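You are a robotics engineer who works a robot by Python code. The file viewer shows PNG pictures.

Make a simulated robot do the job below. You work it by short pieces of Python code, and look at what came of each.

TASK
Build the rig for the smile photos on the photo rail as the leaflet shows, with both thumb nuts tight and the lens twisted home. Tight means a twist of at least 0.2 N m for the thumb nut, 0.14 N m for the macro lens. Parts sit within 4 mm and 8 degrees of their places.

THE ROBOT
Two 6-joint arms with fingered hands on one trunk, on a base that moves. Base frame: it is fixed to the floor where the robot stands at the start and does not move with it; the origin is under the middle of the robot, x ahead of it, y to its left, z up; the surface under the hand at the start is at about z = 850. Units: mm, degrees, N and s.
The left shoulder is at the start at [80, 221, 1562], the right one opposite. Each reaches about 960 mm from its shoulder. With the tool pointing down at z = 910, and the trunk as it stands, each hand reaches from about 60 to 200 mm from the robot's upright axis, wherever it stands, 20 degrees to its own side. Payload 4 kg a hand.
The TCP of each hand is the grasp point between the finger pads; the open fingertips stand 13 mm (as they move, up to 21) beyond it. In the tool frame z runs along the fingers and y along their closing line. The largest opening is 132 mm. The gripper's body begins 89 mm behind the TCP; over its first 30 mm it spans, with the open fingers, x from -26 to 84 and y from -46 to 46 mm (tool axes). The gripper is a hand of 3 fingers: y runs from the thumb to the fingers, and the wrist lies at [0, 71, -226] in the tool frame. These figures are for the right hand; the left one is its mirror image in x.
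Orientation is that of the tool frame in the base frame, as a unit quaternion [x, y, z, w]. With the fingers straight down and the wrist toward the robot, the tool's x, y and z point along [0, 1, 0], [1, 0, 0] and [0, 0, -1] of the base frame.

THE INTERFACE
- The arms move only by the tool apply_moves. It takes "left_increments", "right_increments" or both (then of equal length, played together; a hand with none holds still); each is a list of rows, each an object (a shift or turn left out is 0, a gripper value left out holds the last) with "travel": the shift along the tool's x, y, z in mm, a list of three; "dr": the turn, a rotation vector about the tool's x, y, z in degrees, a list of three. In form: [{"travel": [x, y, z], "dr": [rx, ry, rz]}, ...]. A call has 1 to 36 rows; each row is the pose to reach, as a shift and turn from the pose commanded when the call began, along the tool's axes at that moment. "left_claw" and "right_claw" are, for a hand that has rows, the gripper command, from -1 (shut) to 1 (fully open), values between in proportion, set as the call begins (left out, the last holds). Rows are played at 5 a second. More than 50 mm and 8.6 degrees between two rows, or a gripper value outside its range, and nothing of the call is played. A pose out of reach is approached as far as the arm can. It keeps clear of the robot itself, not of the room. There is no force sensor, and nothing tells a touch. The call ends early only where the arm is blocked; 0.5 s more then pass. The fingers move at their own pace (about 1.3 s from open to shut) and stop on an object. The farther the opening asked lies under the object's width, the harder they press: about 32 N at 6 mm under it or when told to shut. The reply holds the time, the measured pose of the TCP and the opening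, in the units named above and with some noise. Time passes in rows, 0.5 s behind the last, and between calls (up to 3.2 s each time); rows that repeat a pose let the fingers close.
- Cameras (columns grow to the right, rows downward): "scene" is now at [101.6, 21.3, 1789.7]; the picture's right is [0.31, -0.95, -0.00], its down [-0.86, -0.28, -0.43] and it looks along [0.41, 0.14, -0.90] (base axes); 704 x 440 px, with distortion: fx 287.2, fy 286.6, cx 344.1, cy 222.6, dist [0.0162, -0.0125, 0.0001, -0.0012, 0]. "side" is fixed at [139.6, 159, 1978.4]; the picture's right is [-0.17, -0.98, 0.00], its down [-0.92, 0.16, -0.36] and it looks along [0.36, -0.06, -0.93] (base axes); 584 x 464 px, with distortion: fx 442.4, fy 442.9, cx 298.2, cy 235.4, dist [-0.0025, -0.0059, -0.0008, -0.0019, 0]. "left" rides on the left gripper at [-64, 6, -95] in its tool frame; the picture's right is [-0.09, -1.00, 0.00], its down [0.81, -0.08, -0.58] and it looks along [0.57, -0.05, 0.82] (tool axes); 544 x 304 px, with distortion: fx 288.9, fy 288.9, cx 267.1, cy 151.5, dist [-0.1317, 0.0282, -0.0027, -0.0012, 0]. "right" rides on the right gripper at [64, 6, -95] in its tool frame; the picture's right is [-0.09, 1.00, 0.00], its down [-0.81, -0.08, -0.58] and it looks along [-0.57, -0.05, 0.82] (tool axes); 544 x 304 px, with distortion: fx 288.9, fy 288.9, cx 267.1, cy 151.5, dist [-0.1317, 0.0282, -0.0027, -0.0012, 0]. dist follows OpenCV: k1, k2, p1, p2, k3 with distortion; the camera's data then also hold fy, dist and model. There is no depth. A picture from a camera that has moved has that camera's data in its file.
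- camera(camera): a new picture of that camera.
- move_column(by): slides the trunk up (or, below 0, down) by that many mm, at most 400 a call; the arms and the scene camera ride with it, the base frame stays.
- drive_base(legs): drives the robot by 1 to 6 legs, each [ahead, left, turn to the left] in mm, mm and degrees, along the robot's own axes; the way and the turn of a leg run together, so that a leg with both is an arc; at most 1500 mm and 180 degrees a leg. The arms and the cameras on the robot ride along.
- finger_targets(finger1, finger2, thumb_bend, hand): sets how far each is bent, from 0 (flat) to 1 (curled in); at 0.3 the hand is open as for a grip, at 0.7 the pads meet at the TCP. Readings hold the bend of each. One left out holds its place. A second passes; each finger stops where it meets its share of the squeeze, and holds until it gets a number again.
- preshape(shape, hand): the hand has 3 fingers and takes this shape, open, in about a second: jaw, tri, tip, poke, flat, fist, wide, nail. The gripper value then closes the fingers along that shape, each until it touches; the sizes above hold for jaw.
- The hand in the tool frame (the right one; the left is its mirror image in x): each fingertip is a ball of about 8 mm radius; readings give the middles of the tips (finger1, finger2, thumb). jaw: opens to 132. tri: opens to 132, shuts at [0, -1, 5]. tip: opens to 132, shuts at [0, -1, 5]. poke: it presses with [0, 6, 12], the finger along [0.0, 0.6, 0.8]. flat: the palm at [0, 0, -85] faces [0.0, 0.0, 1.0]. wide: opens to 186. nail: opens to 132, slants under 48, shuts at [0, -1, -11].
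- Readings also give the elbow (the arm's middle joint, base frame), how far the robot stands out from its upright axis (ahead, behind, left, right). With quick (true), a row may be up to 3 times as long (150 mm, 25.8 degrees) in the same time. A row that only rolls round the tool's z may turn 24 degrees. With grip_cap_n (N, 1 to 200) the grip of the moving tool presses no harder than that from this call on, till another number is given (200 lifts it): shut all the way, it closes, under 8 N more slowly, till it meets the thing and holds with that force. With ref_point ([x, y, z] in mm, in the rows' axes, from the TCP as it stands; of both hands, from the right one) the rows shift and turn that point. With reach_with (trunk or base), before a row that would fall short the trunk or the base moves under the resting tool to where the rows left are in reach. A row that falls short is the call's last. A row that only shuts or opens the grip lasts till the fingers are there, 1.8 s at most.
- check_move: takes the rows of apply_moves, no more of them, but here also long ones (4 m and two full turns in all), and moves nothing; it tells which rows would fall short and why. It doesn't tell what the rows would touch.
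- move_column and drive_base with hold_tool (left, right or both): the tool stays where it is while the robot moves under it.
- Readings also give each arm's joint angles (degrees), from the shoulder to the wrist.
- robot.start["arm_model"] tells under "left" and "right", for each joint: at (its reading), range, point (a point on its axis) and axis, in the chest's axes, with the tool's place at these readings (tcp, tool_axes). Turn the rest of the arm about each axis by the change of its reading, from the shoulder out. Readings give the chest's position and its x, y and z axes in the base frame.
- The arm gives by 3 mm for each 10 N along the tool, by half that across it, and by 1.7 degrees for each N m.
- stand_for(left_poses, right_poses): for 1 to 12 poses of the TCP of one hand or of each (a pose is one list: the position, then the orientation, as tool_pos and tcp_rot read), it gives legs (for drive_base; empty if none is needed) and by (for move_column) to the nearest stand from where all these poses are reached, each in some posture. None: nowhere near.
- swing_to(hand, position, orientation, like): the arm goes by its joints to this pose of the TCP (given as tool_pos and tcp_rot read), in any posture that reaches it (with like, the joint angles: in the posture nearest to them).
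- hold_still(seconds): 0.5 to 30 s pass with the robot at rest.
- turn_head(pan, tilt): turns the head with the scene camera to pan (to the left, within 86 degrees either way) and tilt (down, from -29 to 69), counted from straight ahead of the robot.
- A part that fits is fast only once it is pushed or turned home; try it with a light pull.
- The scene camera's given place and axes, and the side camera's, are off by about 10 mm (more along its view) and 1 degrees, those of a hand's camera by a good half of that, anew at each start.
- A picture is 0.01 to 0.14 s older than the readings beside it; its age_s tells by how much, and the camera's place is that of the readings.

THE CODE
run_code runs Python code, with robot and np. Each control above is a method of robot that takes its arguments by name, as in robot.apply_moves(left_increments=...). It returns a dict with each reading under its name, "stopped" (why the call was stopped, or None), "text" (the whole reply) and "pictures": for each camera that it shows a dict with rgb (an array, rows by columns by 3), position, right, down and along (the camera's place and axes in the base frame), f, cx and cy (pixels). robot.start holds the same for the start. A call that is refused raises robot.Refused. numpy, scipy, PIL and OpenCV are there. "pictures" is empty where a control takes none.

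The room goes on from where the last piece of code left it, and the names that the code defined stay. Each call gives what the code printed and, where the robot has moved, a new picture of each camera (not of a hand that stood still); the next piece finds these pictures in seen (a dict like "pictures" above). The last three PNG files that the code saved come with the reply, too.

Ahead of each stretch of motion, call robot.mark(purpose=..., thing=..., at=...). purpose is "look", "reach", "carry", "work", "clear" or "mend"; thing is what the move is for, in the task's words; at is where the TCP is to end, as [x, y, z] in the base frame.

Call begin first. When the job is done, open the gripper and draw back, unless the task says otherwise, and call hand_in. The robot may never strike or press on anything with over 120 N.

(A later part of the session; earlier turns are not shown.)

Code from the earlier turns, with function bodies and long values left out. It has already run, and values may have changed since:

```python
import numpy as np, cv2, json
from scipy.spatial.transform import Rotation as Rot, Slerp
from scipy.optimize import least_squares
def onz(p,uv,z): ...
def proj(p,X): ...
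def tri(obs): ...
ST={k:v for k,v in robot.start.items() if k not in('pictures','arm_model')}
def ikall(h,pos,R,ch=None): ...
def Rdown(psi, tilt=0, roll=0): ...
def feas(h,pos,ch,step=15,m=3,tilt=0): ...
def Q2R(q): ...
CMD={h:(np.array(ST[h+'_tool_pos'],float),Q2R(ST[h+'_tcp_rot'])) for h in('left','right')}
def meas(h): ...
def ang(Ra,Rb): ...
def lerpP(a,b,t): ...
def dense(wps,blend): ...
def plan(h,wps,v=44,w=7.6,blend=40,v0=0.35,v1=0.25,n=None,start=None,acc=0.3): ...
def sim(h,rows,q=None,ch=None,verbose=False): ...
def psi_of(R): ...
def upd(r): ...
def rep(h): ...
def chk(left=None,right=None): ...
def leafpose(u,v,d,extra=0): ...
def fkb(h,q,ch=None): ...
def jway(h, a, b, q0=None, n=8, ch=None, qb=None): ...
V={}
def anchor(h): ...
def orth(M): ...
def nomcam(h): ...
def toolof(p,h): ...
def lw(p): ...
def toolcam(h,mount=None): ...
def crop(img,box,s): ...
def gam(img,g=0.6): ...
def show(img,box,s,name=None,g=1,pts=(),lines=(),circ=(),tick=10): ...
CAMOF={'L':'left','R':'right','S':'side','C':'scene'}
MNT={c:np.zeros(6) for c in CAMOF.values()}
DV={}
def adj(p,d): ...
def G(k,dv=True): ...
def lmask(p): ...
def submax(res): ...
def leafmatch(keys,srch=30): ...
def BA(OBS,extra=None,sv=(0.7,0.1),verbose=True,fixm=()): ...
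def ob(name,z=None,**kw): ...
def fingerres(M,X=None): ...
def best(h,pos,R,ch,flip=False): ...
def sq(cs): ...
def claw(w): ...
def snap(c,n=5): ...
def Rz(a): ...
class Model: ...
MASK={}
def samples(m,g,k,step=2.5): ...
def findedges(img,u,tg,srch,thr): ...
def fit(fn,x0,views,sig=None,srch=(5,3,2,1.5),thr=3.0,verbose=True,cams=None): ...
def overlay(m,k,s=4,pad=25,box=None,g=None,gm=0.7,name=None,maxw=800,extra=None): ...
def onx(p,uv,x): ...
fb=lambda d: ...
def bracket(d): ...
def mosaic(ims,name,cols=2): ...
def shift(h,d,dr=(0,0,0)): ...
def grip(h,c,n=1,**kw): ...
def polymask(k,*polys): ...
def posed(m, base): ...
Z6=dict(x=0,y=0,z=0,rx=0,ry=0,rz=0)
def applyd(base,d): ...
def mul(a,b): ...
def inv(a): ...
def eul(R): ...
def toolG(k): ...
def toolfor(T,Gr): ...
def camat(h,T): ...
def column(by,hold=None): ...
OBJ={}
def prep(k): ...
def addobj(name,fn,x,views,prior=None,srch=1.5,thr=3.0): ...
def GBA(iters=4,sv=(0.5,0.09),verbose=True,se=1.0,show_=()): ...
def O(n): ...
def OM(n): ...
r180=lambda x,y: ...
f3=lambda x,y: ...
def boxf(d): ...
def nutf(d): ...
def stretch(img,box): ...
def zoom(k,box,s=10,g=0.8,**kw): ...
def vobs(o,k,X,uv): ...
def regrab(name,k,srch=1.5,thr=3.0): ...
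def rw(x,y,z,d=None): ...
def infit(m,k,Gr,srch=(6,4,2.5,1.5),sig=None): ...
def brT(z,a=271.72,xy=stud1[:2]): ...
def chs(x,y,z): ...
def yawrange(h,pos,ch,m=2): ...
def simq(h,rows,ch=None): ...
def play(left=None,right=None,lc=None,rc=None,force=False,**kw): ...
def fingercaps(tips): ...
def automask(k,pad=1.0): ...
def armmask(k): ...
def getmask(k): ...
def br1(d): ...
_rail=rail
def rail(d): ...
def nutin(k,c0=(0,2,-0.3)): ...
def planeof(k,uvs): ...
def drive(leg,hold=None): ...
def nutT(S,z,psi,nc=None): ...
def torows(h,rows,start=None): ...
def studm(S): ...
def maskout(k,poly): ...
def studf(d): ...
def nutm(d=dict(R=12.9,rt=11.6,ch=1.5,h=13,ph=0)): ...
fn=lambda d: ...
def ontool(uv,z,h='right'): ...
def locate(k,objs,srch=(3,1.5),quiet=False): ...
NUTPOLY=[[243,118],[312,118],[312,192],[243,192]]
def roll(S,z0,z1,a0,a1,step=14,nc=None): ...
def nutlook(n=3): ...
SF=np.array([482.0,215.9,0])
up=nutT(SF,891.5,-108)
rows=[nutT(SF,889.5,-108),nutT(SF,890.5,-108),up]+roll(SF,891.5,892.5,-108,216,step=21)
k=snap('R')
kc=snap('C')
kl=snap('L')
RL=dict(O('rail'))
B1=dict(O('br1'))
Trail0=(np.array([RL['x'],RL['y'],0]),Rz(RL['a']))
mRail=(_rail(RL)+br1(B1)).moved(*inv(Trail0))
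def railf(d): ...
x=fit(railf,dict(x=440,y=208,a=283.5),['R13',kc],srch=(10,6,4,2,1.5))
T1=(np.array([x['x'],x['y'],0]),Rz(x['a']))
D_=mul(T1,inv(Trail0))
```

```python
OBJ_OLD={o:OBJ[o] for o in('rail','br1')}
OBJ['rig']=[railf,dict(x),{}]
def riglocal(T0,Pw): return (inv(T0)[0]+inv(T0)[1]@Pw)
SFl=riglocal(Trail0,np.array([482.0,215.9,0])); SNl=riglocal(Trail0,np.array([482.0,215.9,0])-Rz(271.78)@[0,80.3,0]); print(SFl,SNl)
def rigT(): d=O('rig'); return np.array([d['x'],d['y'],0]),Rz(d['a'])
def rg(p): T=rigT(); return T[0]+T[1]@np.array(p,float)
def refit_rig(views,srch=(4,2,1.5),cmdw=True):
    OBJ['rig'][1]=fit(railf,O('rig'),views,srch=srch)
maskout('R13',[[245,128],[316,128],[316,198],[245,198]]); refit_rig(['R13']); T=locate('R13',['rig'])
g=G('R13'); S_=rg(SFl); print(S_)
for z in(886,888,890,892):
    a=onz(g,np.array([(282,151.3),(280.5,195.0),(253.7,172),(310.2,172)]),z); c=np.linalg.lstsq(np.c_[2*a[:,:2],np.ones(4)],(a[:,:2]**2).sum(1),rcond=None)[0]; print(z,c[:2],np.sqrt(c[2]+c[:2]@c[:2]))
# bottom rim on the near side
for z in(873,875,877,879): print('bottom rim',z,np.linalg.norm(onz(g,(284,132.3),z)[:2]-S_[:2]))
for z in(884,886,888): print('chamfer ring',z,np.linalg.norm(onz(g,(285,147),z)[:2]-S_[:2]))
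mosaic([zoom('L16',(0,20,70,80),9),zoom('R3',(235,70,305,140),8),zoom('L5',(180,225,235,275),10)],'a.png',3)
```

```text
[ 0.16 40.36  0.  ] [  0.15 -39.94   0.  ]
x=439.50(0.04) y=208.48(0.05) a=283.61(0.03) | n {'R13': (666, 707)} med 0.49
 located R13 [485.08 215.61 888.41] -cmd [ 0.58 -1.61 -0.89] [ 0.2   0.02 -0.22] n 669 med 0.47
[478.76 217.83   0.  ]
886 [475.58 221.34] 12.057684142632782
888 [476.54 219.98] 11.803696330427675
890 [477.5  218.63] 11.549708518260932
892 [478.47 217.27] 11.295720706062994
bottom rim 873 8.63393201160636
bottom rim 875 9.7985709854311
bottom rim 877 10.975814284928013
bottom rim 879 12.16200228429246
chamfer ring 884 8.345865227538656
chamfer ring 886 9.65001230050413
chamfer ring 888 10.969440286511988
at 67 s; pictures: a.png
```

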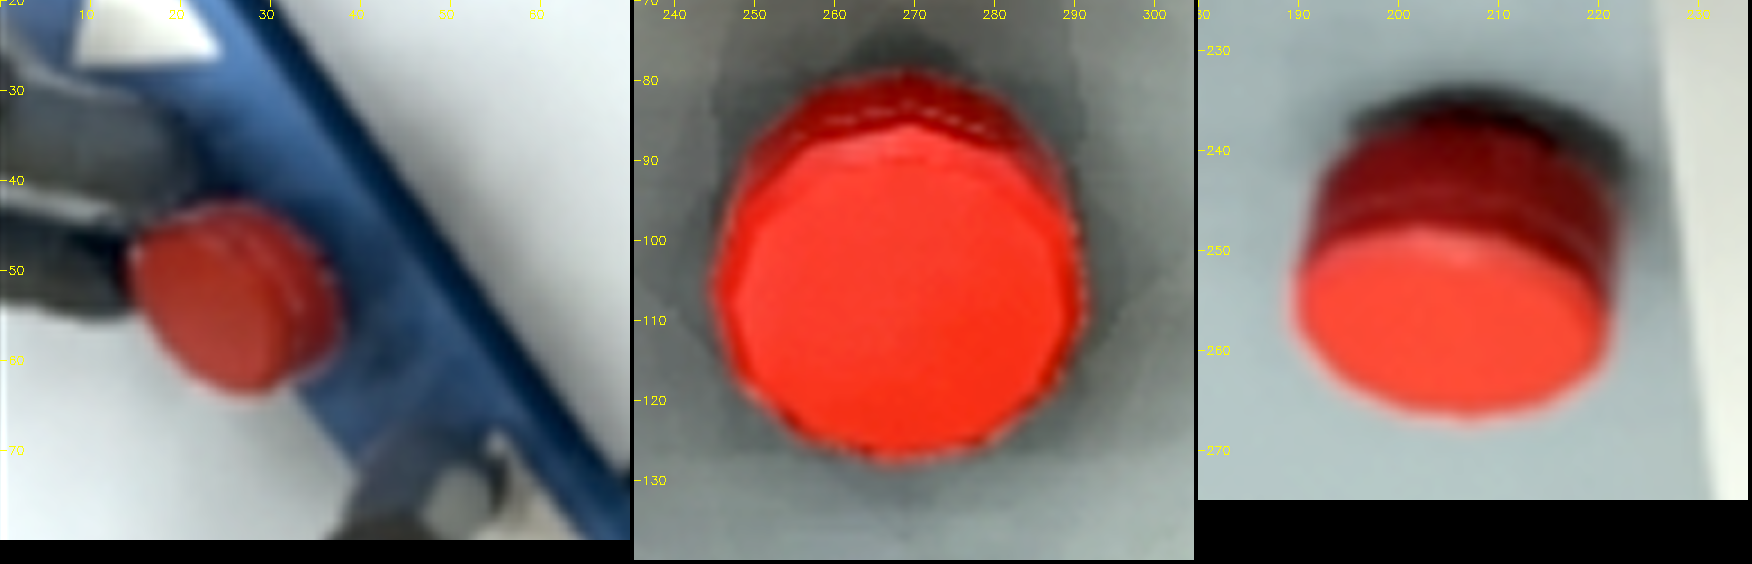

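```python
shift('right',(0.6,-1.5,-0.7),(0.1,0,-0.2))
SF=np.array([478.5,217.5,0]); NC=np.array([0,3.3,-0.5])
r=play(right=[nutT(SF,891,216)]*2)
r=grip('right',-1)
def nuttop(k,guess=(278,162)):
    # 12-gon top face in the tool frame, for a few depths
    Tt=toolG(k); V[k+'b']=V[k]; DV[k+'b']=DV.get(k,np.zeros(6)); MASK[k+'b']=np.full((304,544),255,np.uint8)
    rgb=V[k]['rgb'].astype(float); red=((rgb[...,0]>1.5*rgb[...,1])&(rgb[...,0]>1.5*rgb[...,2])&(rgb[...,0]>35)).astype(np.uint8); red[:90]=0; red[220:]=0; red[:,:220]=0; red[:,340:]=0
    ys,xs=np.nonzero(red); sel=ys>ys.max()-30; u=(xs[sel].min()+xs[sel].max())/2; v=np.percentile([ys[xs==c].max() for c in range(int(u)-6,int(u)+7)],60)+0.5
    print('  nut px: u %.1f far edge v %.1f'%(u,v)); return u,v
def nutlook(n=3):
    k=snap('R',n); maskout(k,NUTPOLY); refit_rig([k],(5,2.5,1.5)); nuttop(k); print('  ',ST['right_fingertips']); return k
k0=nutlook()
r=play(right=roll(SF,890.5,889.7,216,50,step=12))
k=nutlook(); mosaic([zoom(k0,(230,100,330,200),5),zoom(k,(230,100,330,200),5)],'a.png',3)
```

```text
t 67.8
 right pos [481.9 219.3 889.8] err [ 0.73 -0.14 -0.7 ] rot err [0.15 0.05 0.25] psi -143.7 w 39.6 q [ -52.    3.   77.  -15.  -42. -157.]
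t 69.9
 right pos [480.4 219.2 889.5] err [-0.77 -0.24 -1.  ] rot err [-0.2   0.36  0.25] psi -143.7 w 17.5 q [ -52.    4.   77.  -15.  -42. -157.]
  tips [[12.2, 15.7, 5.0], [-11.9, 15.3, 3.4], [-0.1, -14.7, 2.3]] [0.66, 0.66, 0.65]
R14 tool [480.27 220.   888.74] -cmd [-0.9   0.56 -1.76] [-0.2   0.31  0.17]
x=439.55(0.04) y=209.27(0.05) a=283.65(0.03) | n {'R14': (661, 744)} med 0.51
  nut px: u 277.0 far edge v 185.5
   [[12.2, 15.7, 5.0], [-11.9, 15.3, 3.4], [-0.1, -14.7, 2.3]]
t 73.3
 right pos [476.9 214.3 887.7] err [ 0.52 -0.67 -1.5 ] rot err [-0.08 -0.22  0.23] psi 50.2 w 17.2 q [ -50.   29.   40.   -1. -108.   -0.]
R15 tool [476.72 214.68 887.94] -cmd [ 0.34 -0.3  -1.26] [-0.05 -0.28  0.2 ]
x=438.51(0.06) y=208.89(0.06) a=283.27(0.04) | n {'R15': (311, 435)} med 0.27
  nut px: u 275.5 far edge v 185.5
   [[11.5, 15.6, 4.4], [-11.9, 15.3, 3.4], [-0.1, -14.7, 2.3]]
at 73 s; pictures: scene, right, side, a.png
```

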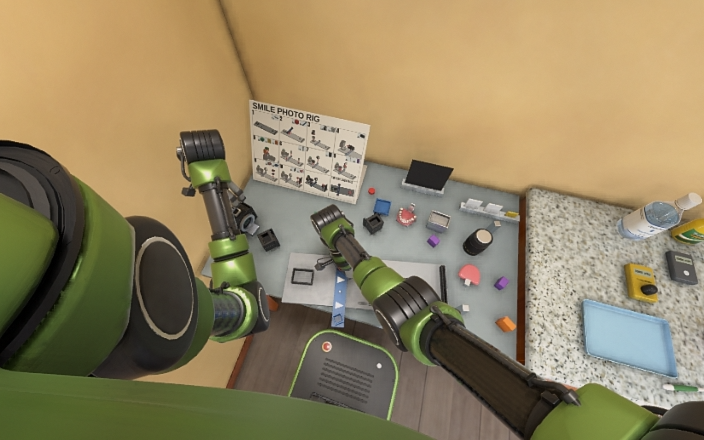

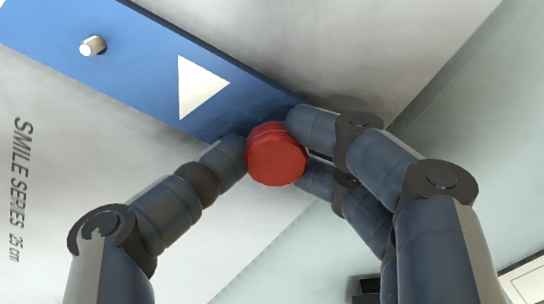

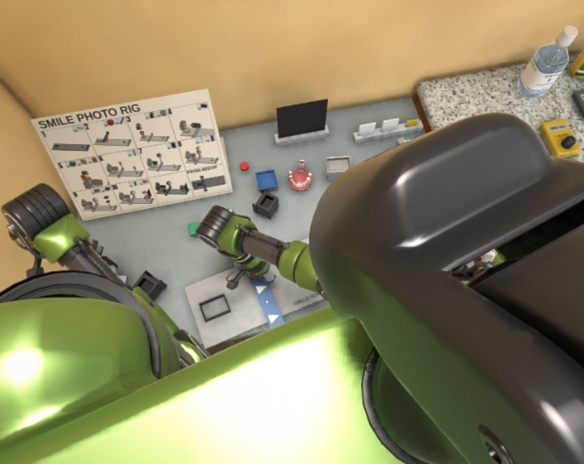

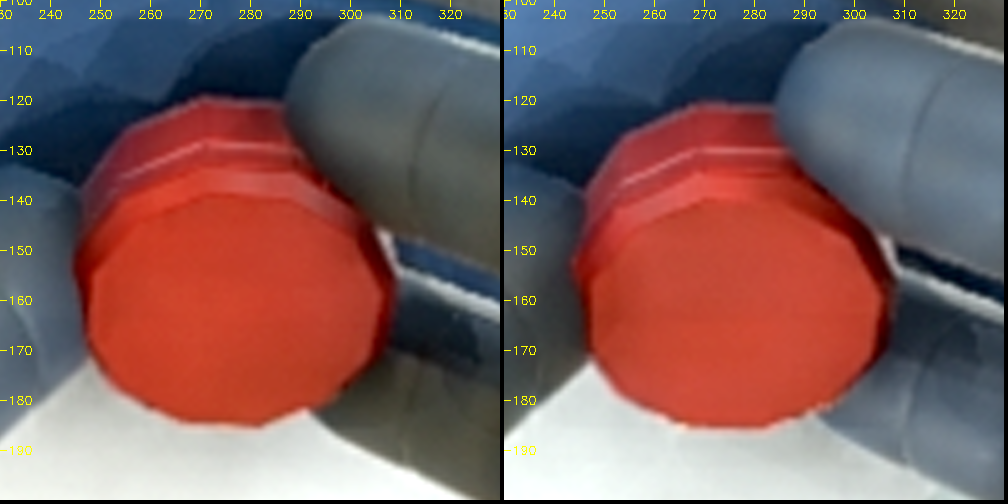

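```python
r=play(right=roll(SF,889.7,888.3,50,-108,step=12))
k=nutlook(); mosaic([zoom(k,(230,100,330,200),5)],'a.png',3)
```

```text
t 76.7
 right pos [479.6 220.3 888. ] err [ 0.08 -0.34  0.2 ] rot err [-0.19  0.26  0.17] psi -107.8 w 17.6 q [-46.   4.  76.  24. -46. 142.]
R16 tool [479.09 220.61 887.9 ] -cmd [-0.43 -0.03  0.1 ] [-0.21  0.28  0.27]
x=439.34(0.06) y=209.36(0.06) a=283.17(0.04) | n {'R16': (488, 558)} med 0.67
  nut px: u 277.5 far edge v 185.5
   [[12.1, 14.9, 5.7], [-11.9, 15.3, 3.4], [-0.4, -14.7, 1.7]]
at 77 s; pictures: scene, right, side, a.png
```

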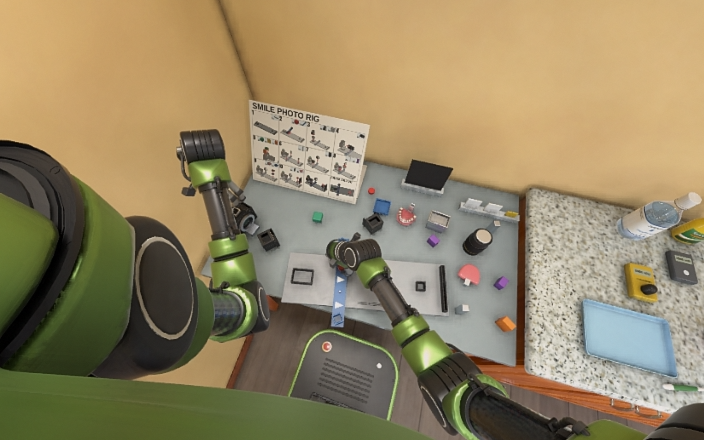

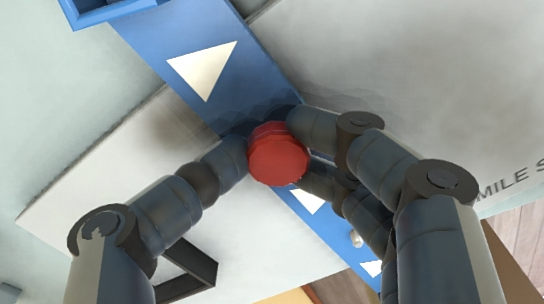

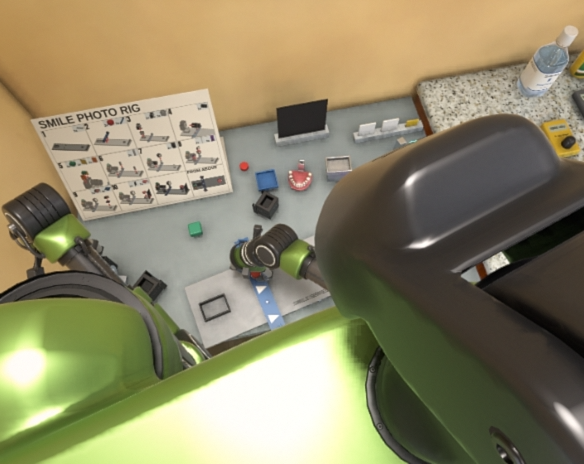

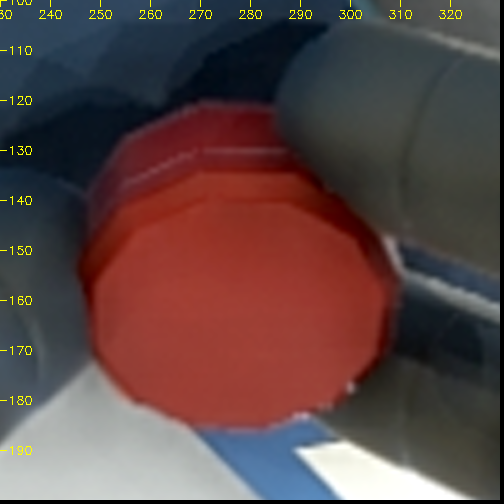

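```python
mRailOnly=rail(RL).moved(*inv(Trail0)); mBrOnly=br1(B1).moved(*inv(Trail0))
for k in('R13','R14','R15','R16'):
    print(k)
    d=fit(posed(mBrOnly,rigT()),Z6,[k],srch=(3,2,1.5))
    d2=fit(posed(mRailOnly,rigT()),Z6,[k],srch=(3,2,1.5),sig={'rx':0.3,'ry':0.3})
mosaic([overlay(railf(O('rig')),'R16',box=(0,0,544,304),maxw=1300)],'a.png')
```

```text
R13
x=-0.32(3.81) y=-17.01(2.91) z=1.02(0.58) rx=-1.03(0.18) ry=0.03(0.25) rz=0.54(0.12) | n {'R13': (453, 499)} med 0.44
x=-4.16(2.38) y=-1.08(1.20) z=0.02(0.19) rx=0.01(0.09) ry=0.31(0.16) rz=0.45(0.05) | n {'R13': (194, 199)} med 0.17
R14
x=6.79(1.93) y=-16.60(2.72) z=0.72(0.27) rx=-1.06(0.18) ry=-0.44(0.13) rz=0.35(0.06) | n {'R14': (535, 596)} med 0.43
x=-1.55(3.76) y=0.61(2.43) z=0.32(0.27) rx=0.11(0.20) ry=0.09(0.25) rz=0.02(0.13) | n {'R14': (141, 146)} med 0.14
R15
x=-11.04(11.10) y=-65.34(8.76) z=0.50(0.65) rx=-4.22(0.57) ry=0.76(0.73) rz=0.76(0.22) | n {'R15': (168, 289)} med 0.15
x=-3.87(16.77) y=18.65(22.15) z=-2.36(22.09) rx=-0.03(0.30) ry=-0.01(0.30) rz=0.15(0.22) | n {'R15': (155, 155)} med 0.11
R16
x=-0.84(4.85) y=1.88(6.11) z=0.55(0.53) rx=0.24(0.39) ry=0.09(0.32) rz=1.19(0.19) | n {'R16': (302, 308)} med 0.15
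x=-0.46(2.05) y=-4.62(1.11) z=1.19(0.24) rx=-0.19(0.08) ry=0.10(0.13) rz=0.17(0.05) | n {'R16': (242, 242)} med 0.12
at 77 s; pictures: a.png
```

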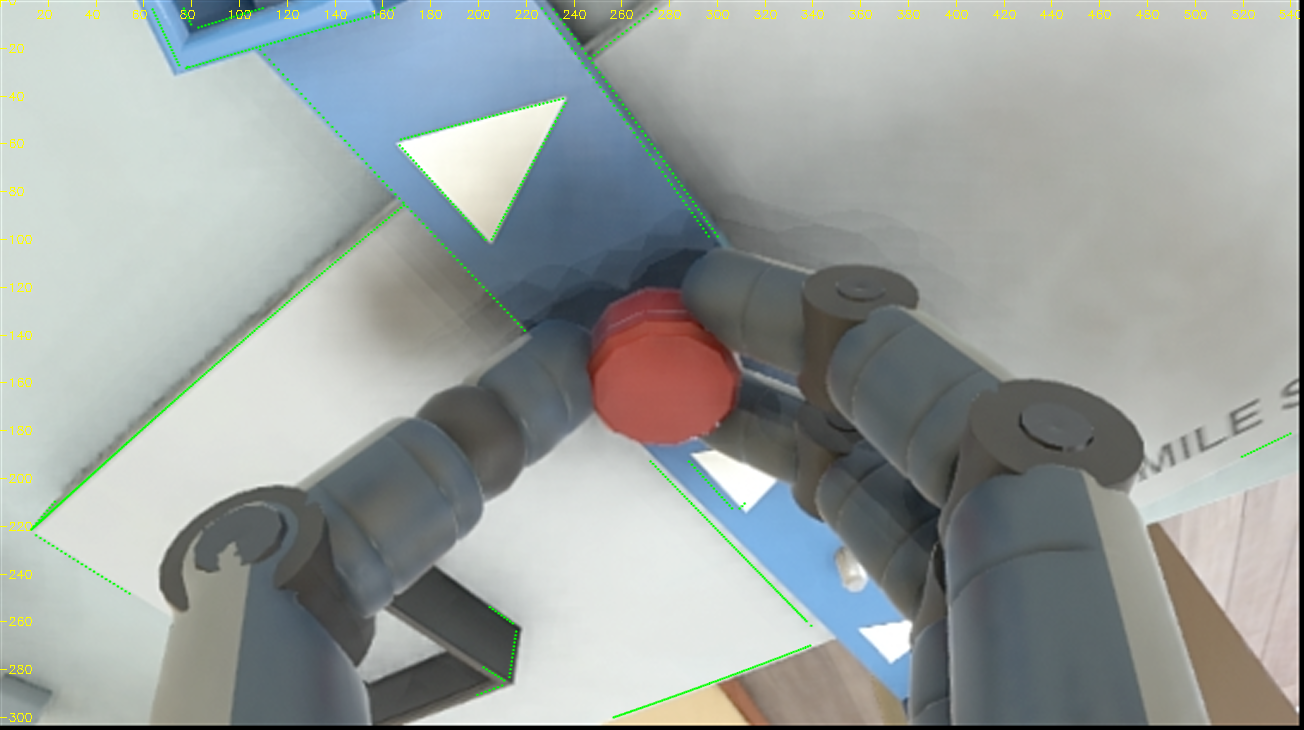

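```python
def rewind(S,z,a0,a1,z2,lift=8):
    rows=[nutT(S,z,a0),nutT(S,z+1,a0),nutT(S,z+lift*0.6,a0),nutT(S,z+lift,a0+3)]+roll(S,z+lift,z+lift,a0+3,a1-3,step=20)+[nutT(S,z2+lift*0.45,a1),nutT(S,z2,a1)]
    r=play(right=rows,rc=claw(40))
SF=np.array([478.5,217.7,0])
rewind(SF,888.3,-108,216,889.5)
k=snap('R'); maskout(k,[[245,110],[316,110],[316,198],[245,198]]); nuttop(k)
OBJ['railonly']=[lambda d:mRailOnly.moved((d['x'],d['y'],0),Rz(d['a'])),dict(O('rig')),{}]
OBJ['railonly'][1]=fit(OBJ['railonly'][0],O('railonly'),[k])
r=grip('right',-1)
r=play(right=roll(SF,889,888.3,216,50,step=12))
k=nutlook(); mosaic([zoom(k,(230,100,330,200),5)],'a.png',3)
```

```text
t 83.4
 right pos [480.4 221.3 889.2] err [-0.77  1.66  0.2 ] rot err [0.   0.   0.25] psi -143.7 w 40.1 q [ -52.    4.   77.  -15.  -42. -157.]
R17 tool [480.16 221.33 889.25] -cmd [-1.01  1.69  0.25] [-0.02  0.02  0.2 ]
  nut px: u 279.0 far edge v 180.5
x=439.06(0.09) y=208.19(0.16) a=283.52(0.06) | n {'R17': (163, 171)} med 0.23
t 85.1
 right pos [481.3 221.9 888.7] err [ 0.13  2.26 -0.3 ] rot err [-0.05  0.15  0.15] psi -143.8 w 16.7 q [ -52.    4.   76.  -15.  -42. -157.]
  tips [[12.4, 18.2, 4.4], [-12.1, 16.5, 5.6], [0.6, -12.3, 2.6]] [0.64, 0.65, 0.67]
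t 88.6
 right pos [476.1 214.  886.7] err [-0.28 -1.17 -1.1 ] rot err [-0.33 -0.24  0.23] psi 50.2 w 16.6 q [ -50.   30.   39.   -1. -108.   -0.]
R18 tool [475.76 213.55 886.9 ] -cmd [-0.62 -1.62 -0.9 ] [-0.25 -0.19  0.23]
x=438.26(0.05) y=207.46(0.05) a=283.33(0.04) | n {'R18': (375, 431)} med 0.39
  nut px: u 279.0 far edge v 184.5
   [[12.0, 17.3, 4.1], [-12.0, 16.3, 3.6], [0.6, -12.3, 2.6]]
at 89 s; pictures: scene, right, side, a.png
```

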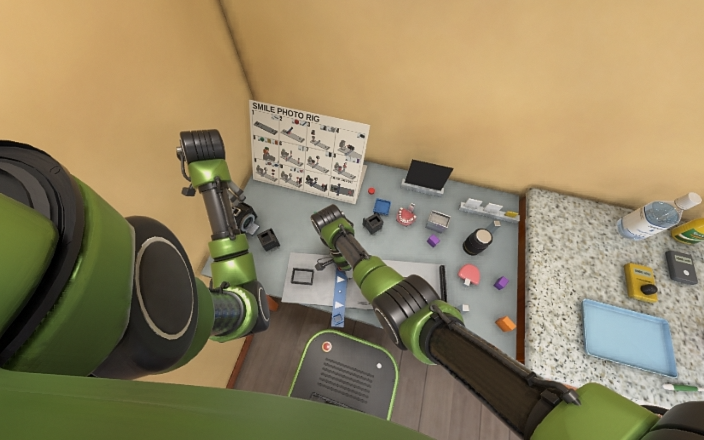

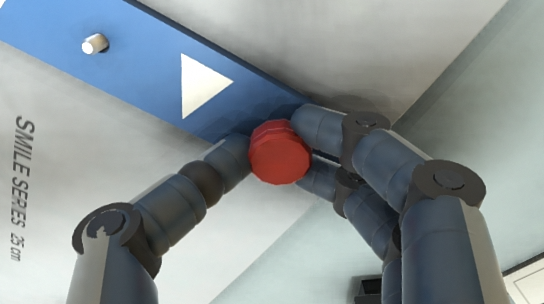

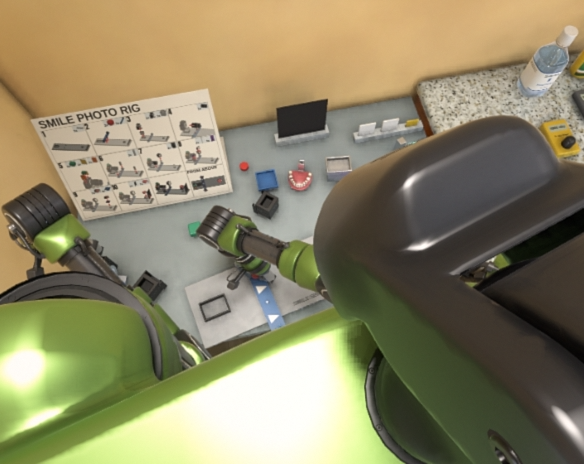

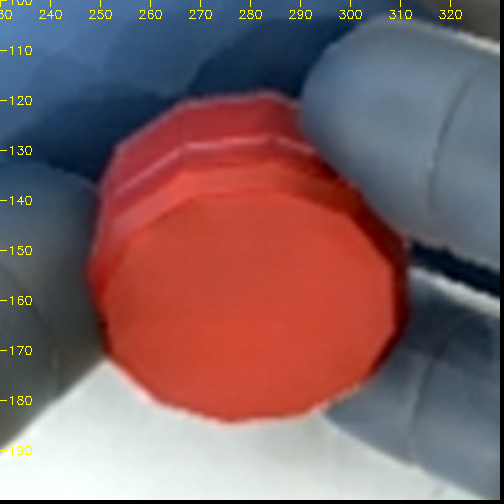

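```python
SF=np.array([478.0,217.0,0]); NC=np.array([0,3.8,-0.5])
r=play(right=roll(SF,888.3,887.7,50,-30,step=12))
k=nutlook(); mosaic([zoom(k,(230,100,330,200),5)],'a.png',3)
```

```text
t 90.6
 right pos [474.5 217.9 885.4] err [-0.21 -1.   -1.8 ] rot err [-0.31  0.08 -0.16] psi -30.2 w 16.6 q [-42.  18.  57.  37. -90.  67.]
R19 tool [473.99 218.35 885.89] -cmd [-0.72 -0.55 -1.31] [-0.35  0.07 -0.29]
x=439.21(0.04) y=207.62(0.05) a=284.32(0.04) | n {'R19': (507, 601)} med 0.38
  nut px: u 280.5 far edge v 183.5
   [[12.0, 17.3, 4.1], [-12.0, 16.3, 3.6], [0.6, -12.3, 2.6]]
at 91 s; pictures: scene, right, side, a.png
```

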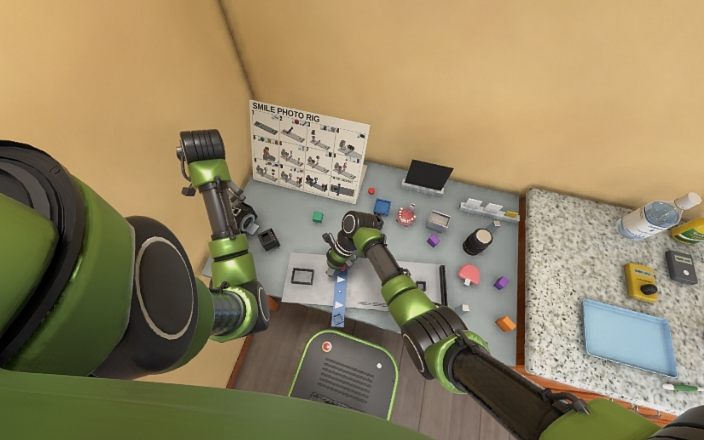

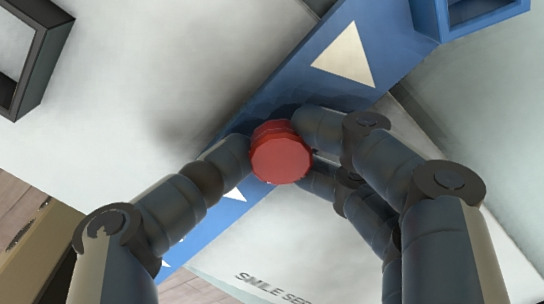

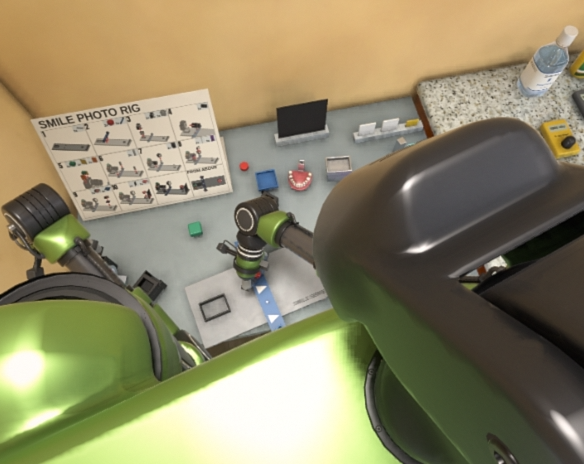

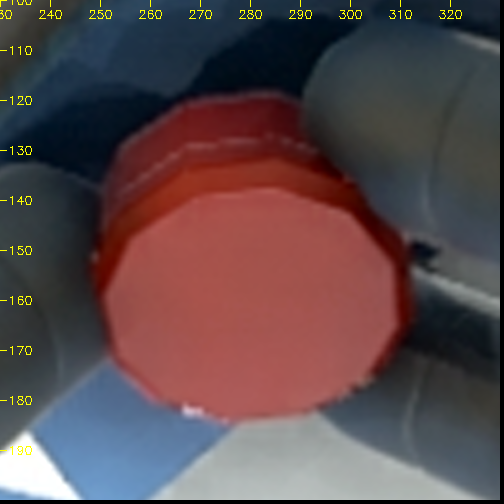

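```python
r=play(right=roll(SF,887.7,887.2,-30,-108,step=12))
k=nutlook(); mosaic([zoom(k,(230,100,330,200),5)],'a.png',3)
```

```text
t 93.0
 right pos [479.  221.3 886.4] err [-0.17  0.69 -0.3 ] rot err [ 0.11 -0.02  0.28] psi -107.7 w 16.5 q [-46.   4.  76.  24. -45. 142.]
R20 tool [478.34 221.55 886.37] -cmd [-0.84  0.94 -0.33] [ 0.1  -0.    0.24]
x=439.48(0.05) y=208.38(0.06) a=283.49(0.04) | n {'R20': (474, 540)} med 0.41
  nut px: u 280.5 far edge v 183.5
   [[12.0, 17.3, 4.1], [-12.0, 16.3, 3.6], [0.6, -12.3, 2.6]]
at 93 s; pictures: scene, right, side, a.png
```

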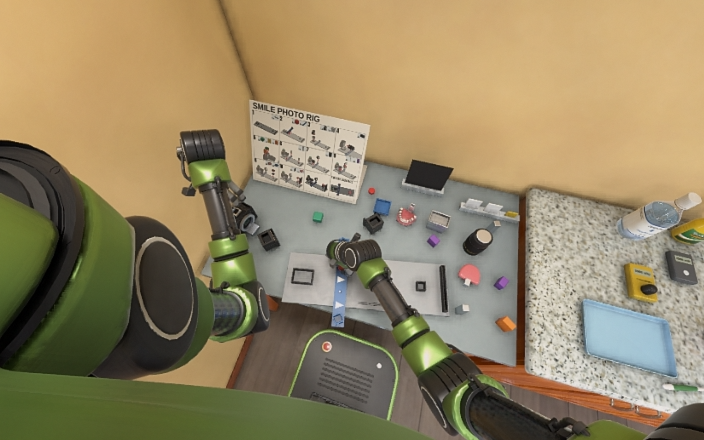

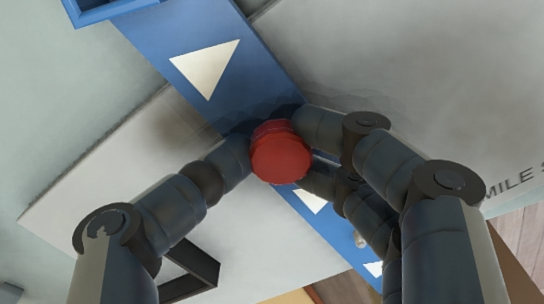

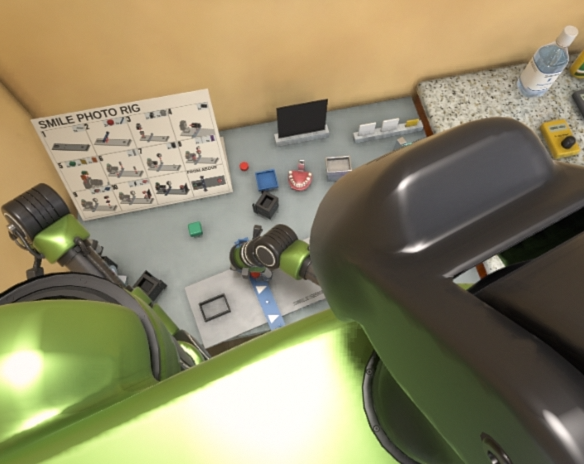

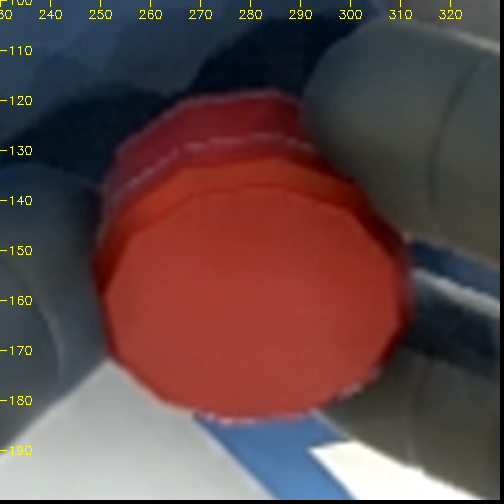

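```python
rewind(SF,887.5,-108,216,889.0)
k=snap('R'); maskout(k,[[245,110],[316,110],[316,198],[245,198]])
def nutheight(k,Sl):
    x=fit(OBJ['railonly'][0],O('railonly'),[k],verbose=False); b=fit(lambda d:mBrOnly.moved((d['x'],d['y'],d['z']),Rz(d['a'])),dict(O('rig'),z=0),[k],verbose=False)
    S_=np.array([b['x'],b['y'],0])+Rz(b['a'])@Sl; u,v=nuttop(k); g=G(k); Tt=toolG(k); out=-Tt[1][:,0]*(1 if k[0]=='R' else -1)
    zs=np.arange(880,900,0.05); dd=np.array([(onz(g,(u-1,v),z)-S_)@out for z in zs]); z=zs[np.abs(dd-11.3).argmin()]
    print(k,'rail',np.round(list(x.values()),2),'bracket',np.round(list(b.values()),2),'nut top above plate %.2f'%(z-B1['z']-b['z'])); return S_
for kk in('R13','R17',k): S_=nutheight(kk,SFl)
mosaic([zoom(k,(230,100,330,200),5)],'a.png',3)
```

```text
t 98.9
 right pos [481.2 219.9 889.2] err [0.13 0.67 0.7 ] rot err [ 0.1  0.2 -0. ] psi -144.0 w 41.8 q [ -52.    3.   77.  -15.  -42. -157.]
R21 tool [481.16 220.14 888.78] -cmd [0.09 0.91 0.28] [ 0.14  0.21 -0.03]
  nut px: u 281.0 far edge v 194.5
R13 rail [439.72 208.28 283.61] bracket [439.79 206.49 284.51   0.48] nut top above plate 22.20
  nut px: u 279.0 far edge v 180.5
R17 rail [439.06 208.19 283.51] bracket [438.51 208.88 283.71  -0.02] nut top above plate 17.85
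  nut px: u 277.5 far edge v 181.5
R21 rail [439.44 208.72 283.34] bracket [440.29 206.98 284.44   0.65] nut top above plate 22.18
at 99 s; pictures: scene, right, side, a.png
```

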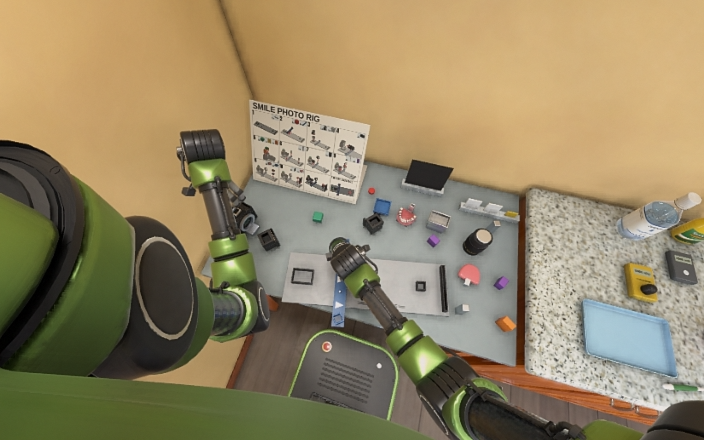

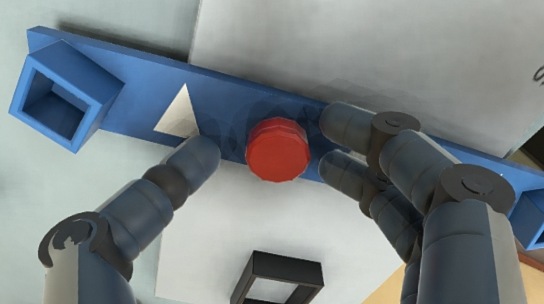

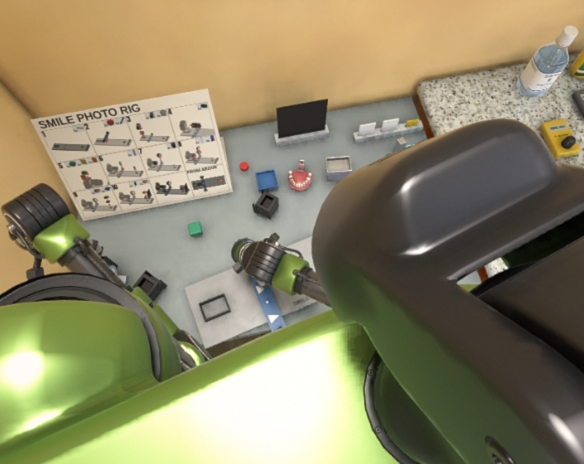

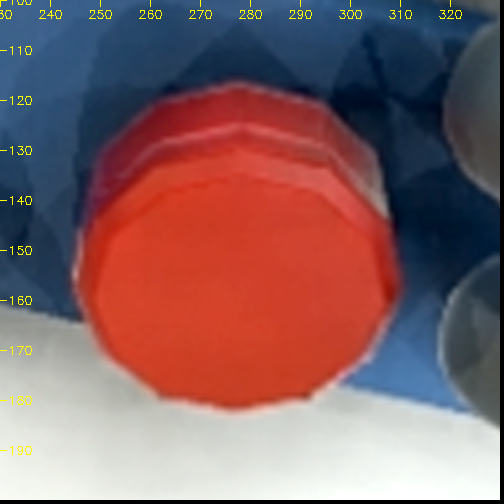

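```python
OBJ['railonly'][1]=dict(x=439.35,y=208.4,a=283.5)
for kk in('R13','R17','R21'):
    T=locate(kk,['railonly']); u,v=nuttop(kk); g=G(kk); d=O('railonly'); S_=np.array([d['x'],d['y'],0])+Rz(d['a'])@SFl
    zs=np.arange(880,900,0.05); dd=np.array([(onz(g,(u-1,v),z)-S_)@-T[1][:,0] for z in zs]); print('   top z',zs[np.abs(dd-11.3).argmin()],S_)
mb=mBrOnly.moved((d['x'],d['y'],0),Rz(d['a']))
mosaic([overlay(mb,kk,box=(0,20,330,200),maxw=880,extra=OM('railonly')) for kk in('R13','R17','R21')]+[overlay(mb,'R18',box=(0,0,330,180),maxw=880,extra=OM('railonly'))],'a.png',2)
```

```text
located R13 [484.61 216.22 888.13] -cmd [ 0.11 -1.   -1.17] [ 0.11 -0.   -0.31] n 194 med 0.18
  nut px: u 281.0 far edge v 194.5
   top z 893.3999999999878 [478.63 217.67   0.  ]
 located R17 [480.28 221.7  889.19] -cmd [-0.89  2.06  0.19] [-0.01 -0.06  0.2 ] n 163 med 0.15
  nut px: u 279.0 far edge v 180.5
   top z 891.04999999999 [478.63 217.67   0.  ]
 located R21 [480.88 220.46 888.5 ] -cmd [-0.2   1.22 -0.  ] [0.12 0.12 0.09] n 176 med 0.18
  nut px: u 277.5 far edge v 181.5
   top z 893.199999999988 [478.63 217.67   0.  ]
at 99 s; pictures: a.png
```

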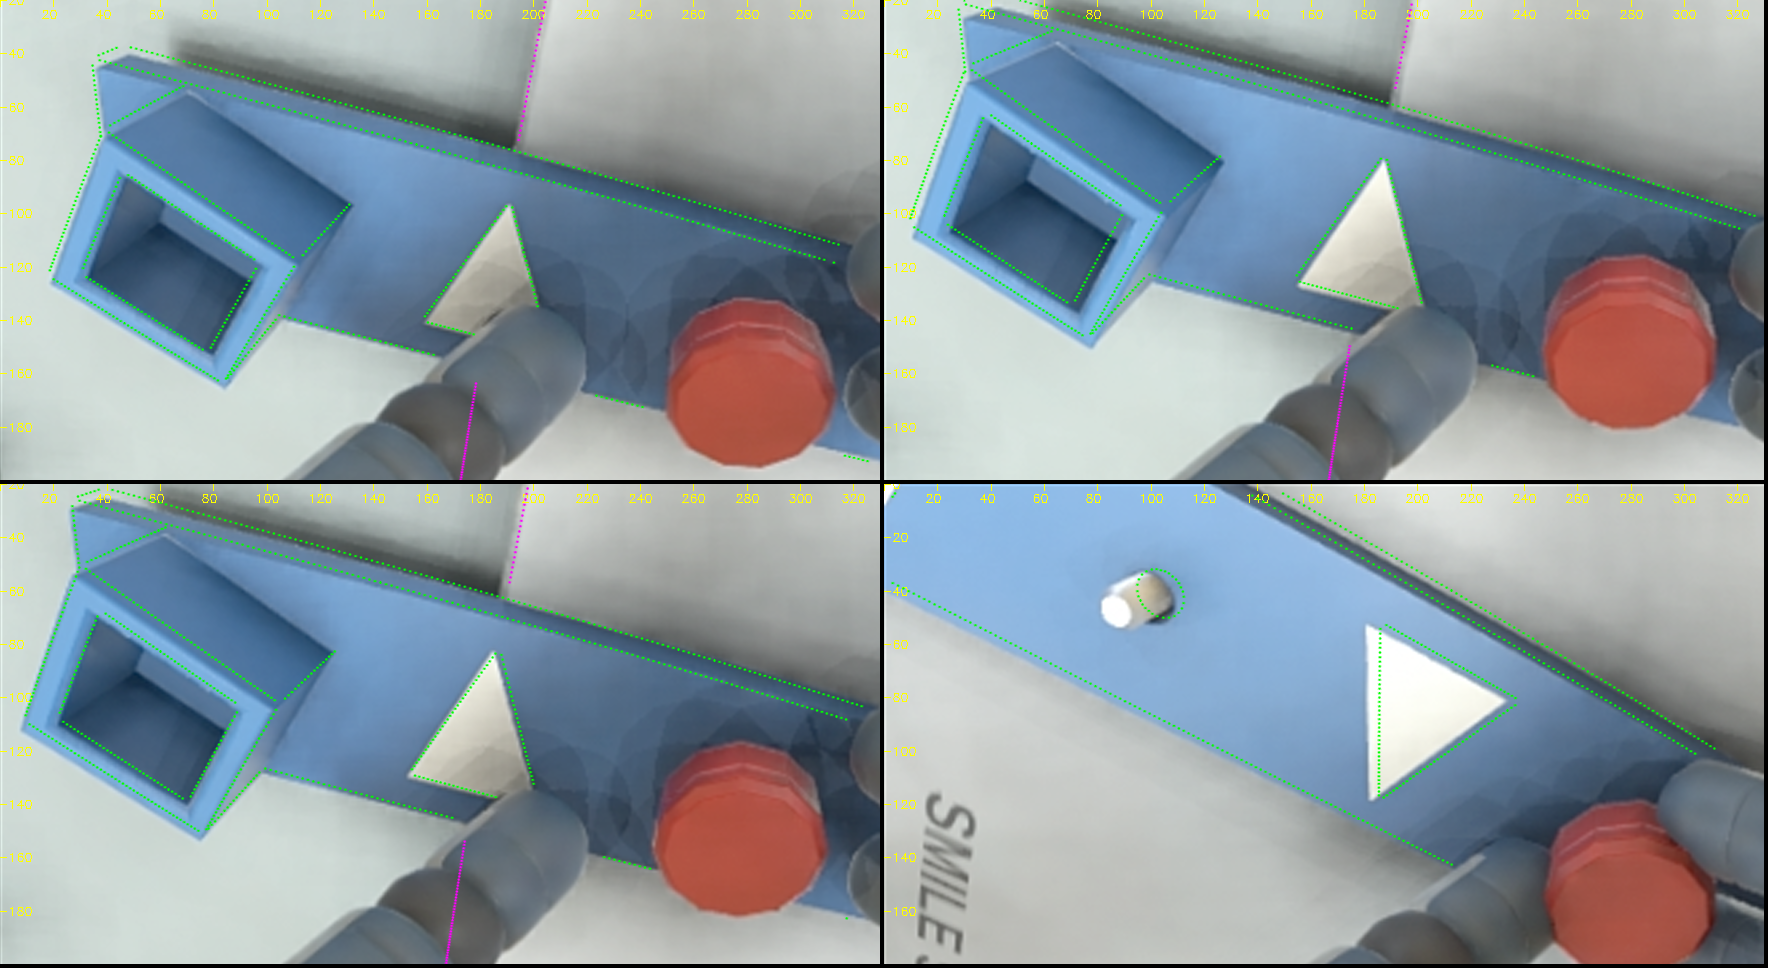

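```python
kl=snap('L',10)
def redc(k,box):
    x0,y0,x1,y1=box; rgb=V[k]['rgb'][y0:y1,x0:x1].astype(float); w=((rgb[...,0]-(rgb[...,1]+rgb[...,2])/2)/(rgb.sum(2)+20)/0.22).clip(0,1); ys,xs=np.mgrid[y0:y1,x0:x1]
    return np.array([(w*xs).sum(),(w*ys).sum()])/w.sum(),w.sum()
for kk in('L16',kl): print(kk,redc(kk,(5,35,50,72)))
g=G('L16'); S_=np.array([478.6,217.7,0])
print([proj(g,S_+[0,0,z]) for z in(872.6,880,886,892)])
c=redc(kl,(5,35,50,72))[0]; cr=redc('R21',(235,105,320,195))[0]; print('centre now',tri([(g,c),(G('R21'),cr)]))
print('centre R13',tri([(g,redc('L16',(5,35,50,72))[0]),(G('R13'),redc('R13',(235,120,320,205))[0])]))
print('on table',tri([(G('R3'),redc('R3',(235,70,300,140))[0]),(G('R0'),redc('R0',(140,105,190,160))[0])]),tri([(G('L5'),redc('L5',(180,225,230,275))[0]),(G('L0'),redc('L0',(260,0,305,45))[0])]))
mosaic([zoom('L16',(0,20,70,80),10),zoom(kl,(0,20,70,80),10)],'a.png',3)
```

```text
L17 tool [ 510.09  563.27 1100.88] -cmd [-0.58  0.36  1.12] [-0.05 -0.01  0.01]
L16 (array([25.92, 53.03]), np.float64(376.624677836901))
L17 (array([26.99, 52.96]), np.float64(363.42875113618516))
[array([34.8 , 50.96]), array([30.5 , 52.63]), array([26.91, 54.02]), array([23.24, 55.45])]
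centre now (array([478.33, 217.46, 884.52]), [0.9, 0.9])
centre R13 (array([477.84, 217.35, 885.98]), [0.8, 0.8])
on table (array([ 535.42, -303.4 ,  860.89]), [0.1, 0.1]) (array([810.85, 209.11, 859.53]), [0.4, 0.4])
at 99 s; pictures: a.png
```

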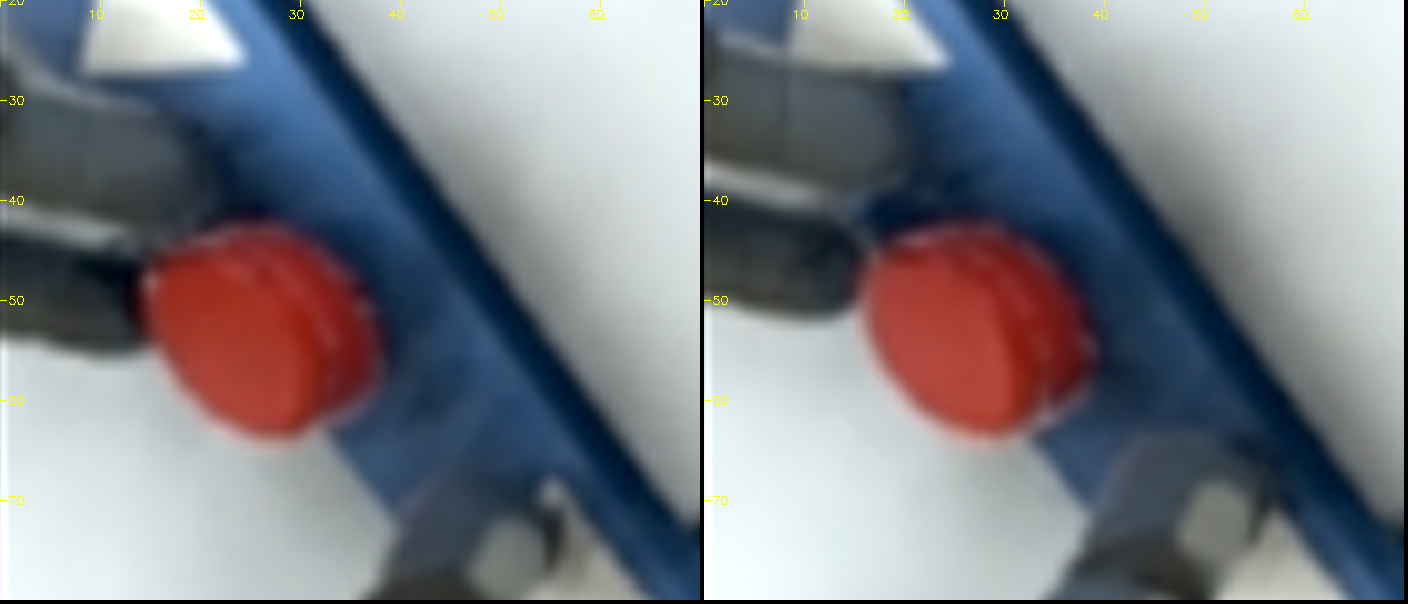

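```python
def phase(k):
    # angle of the 12-gon in the tool frame from its outline
    p=adj(toolcam(CAMOF[k[0]]),MNT[CAMOF[k[0]]]); rgb=V[k]['rgb'].astype(float); w=((rgb[...,0]-(rgb[...,1]+rgb[...,2])/2)/(rgb.sum(2)+20)); w[:100]=0; w[215:]=0; w[:,:225]=0; w[:,335:]=0
    W4=cv2.resize(w,None,fx=4,fy=4,interpolation=cv2.INTER_CUBIC); c=max(cv2.findContours((W4>0.12).astype(np.uint8),cv2.RETR_EXTERNAL,cv2.CHAIN_APPROX_NONE)[0],key=len).reshape(-1,2)/4-0.375
    c=c[c[:,1]>c[:,1].max()-22]; X=onz(p,c,-2.0)[:,:2]
    def cost(x):
        d=X-x[:2]; a=np.arctan2(d[:,1],d[:,0])-np.radians(x[3]); return np.hypot(*d.T)*np.cos((a+np.pi/12)%(np.pi/6)-np.pi/12)-x[2]
    s=min([least_squares(cost,[X[:,0].min()+11.4,X[:,1].mean(),11.3,a],loss='soft_l1',f_scale=0.1) for a in(0,10,20)],key=lambda s:s.cost)
    return s.x[0],s.x[1],s.x[3]%30
for kk in('R10','R11','R12','R14','R15','R16','R18','R19','R20'): print(kk,np.round(phase(kk),1),end='; ')
print()
def railangle():
    kc=snap('C',2); x=fit(OBJ['railonly'][0],O('railonly'),[kc],srch=(4,2,1.5),verbose=False); return x
def quiet(f,*a,**k):
    import io,contextlib
    with contextlib.redirect_stdout(io.StringIO()): return f(*a,**k)
def stroke(S,z0,z1,marks,ph0=None):
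    zs=np.interp([-m for m in marks],[-marks[0],-marks[-1]],[z0,z1]); a0=railangle()['a']
    if ph0 is None: ph0=phase(quiet(snap,'R',2))[2]
    for i in range(len(marks)-1):
        quiet(play,right=roll(S,zs[i],zs[i+1],marks[i],marks[i+1],step=14)); k=quiet(snap,'R',2); Tt=V[k]['tool']; tw=np.degrees(Rot.from_matrix(Tt[1]@CMD['right'][1].T).as_rotvec()); ph=phase(k); x=railangle()
        slip=(ph[2]-ph0+15)%30-15
        print(k,'psi',marks[i+1],'twist %.2f'%tw[2],'tilt',tw[:2],'dpos',Tt[0]-CMD['right'][0],'slip %.1f'%slip,'nut',np.round(ph[:2],1),'rail %.2f'%x['a'])
        if tw[2]>0.55 or abs(slip)>5 or abs(x['a']-a0)>0.8: return marks[i+1],zs[i+1],True
    return marks[-1],zs[-1],False
SF=np.array([478.4,217.4,0]); NC=np.array([0,3.8,-0.5])
r=grip('right',-1,grip_cap_n=20)
res_=stroke(SF,889,888.2,[216,135,54,-27,-108]); print(res_,ST['time_s'])
```

```text
R10 [-1.4  3.1  1.2]; R11 [-1.5  2.8  3.2]; R12 [-1.5  2.6  5.6]; R14 [ 0.4  2.9 11.7]; R15 [-0.2  2.5  7.1]; R16 [ 0.2  3.2 10.2]; R18 [ 0.6  4.1 27.6]; R19 [ 1.2  4.5 25.3]; R20 [ 1.   4.5 23.9]; 
t 100.9
 right pos [480.6 218.6 887.6] err [-0.47 -0.63 -0.9 ] rot err [ 0.16  0.31 -0.16] psi -144.2 w 19.4 q [ -52.    3.   77.  -15.  -42. -156.]
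  tips [[11.5, 16.9, 5.5], [-12.1, 17.1, 4.9], [0.0, -16.4, 3.2]] [0.65, 0.65, 0.65]
R23 psi 135 twist 0.12 tilt [0.03 0.08] dpos [-0.51  0.47 -0.63] slip -2.4 nut [1.7 2.9] rail 283.67
R24 psi 54 twist -0.02 tilt [ 0.02 -0.28] dpos [ 1.05 -1.03 -1.04] slip -2.4 nut [1.9 2.6] rail 283.66
R25 psi -27 twist -0.00 tilt [-0.11  0.15] dpos [-1.45 -1.32 -0.72] slip -3.0 nut [2.3 3.8] rail 283.67
R26 psi -108 twist 0.07 tilt [0.31 0.34] dpos [-1.95  0.4  -0.37] slip -2.5 nut [2.7 4. ] rail 283.63
(-108, np.float64(888.2), False) 108.8
at 109 s; pictures: scene, right, side
```

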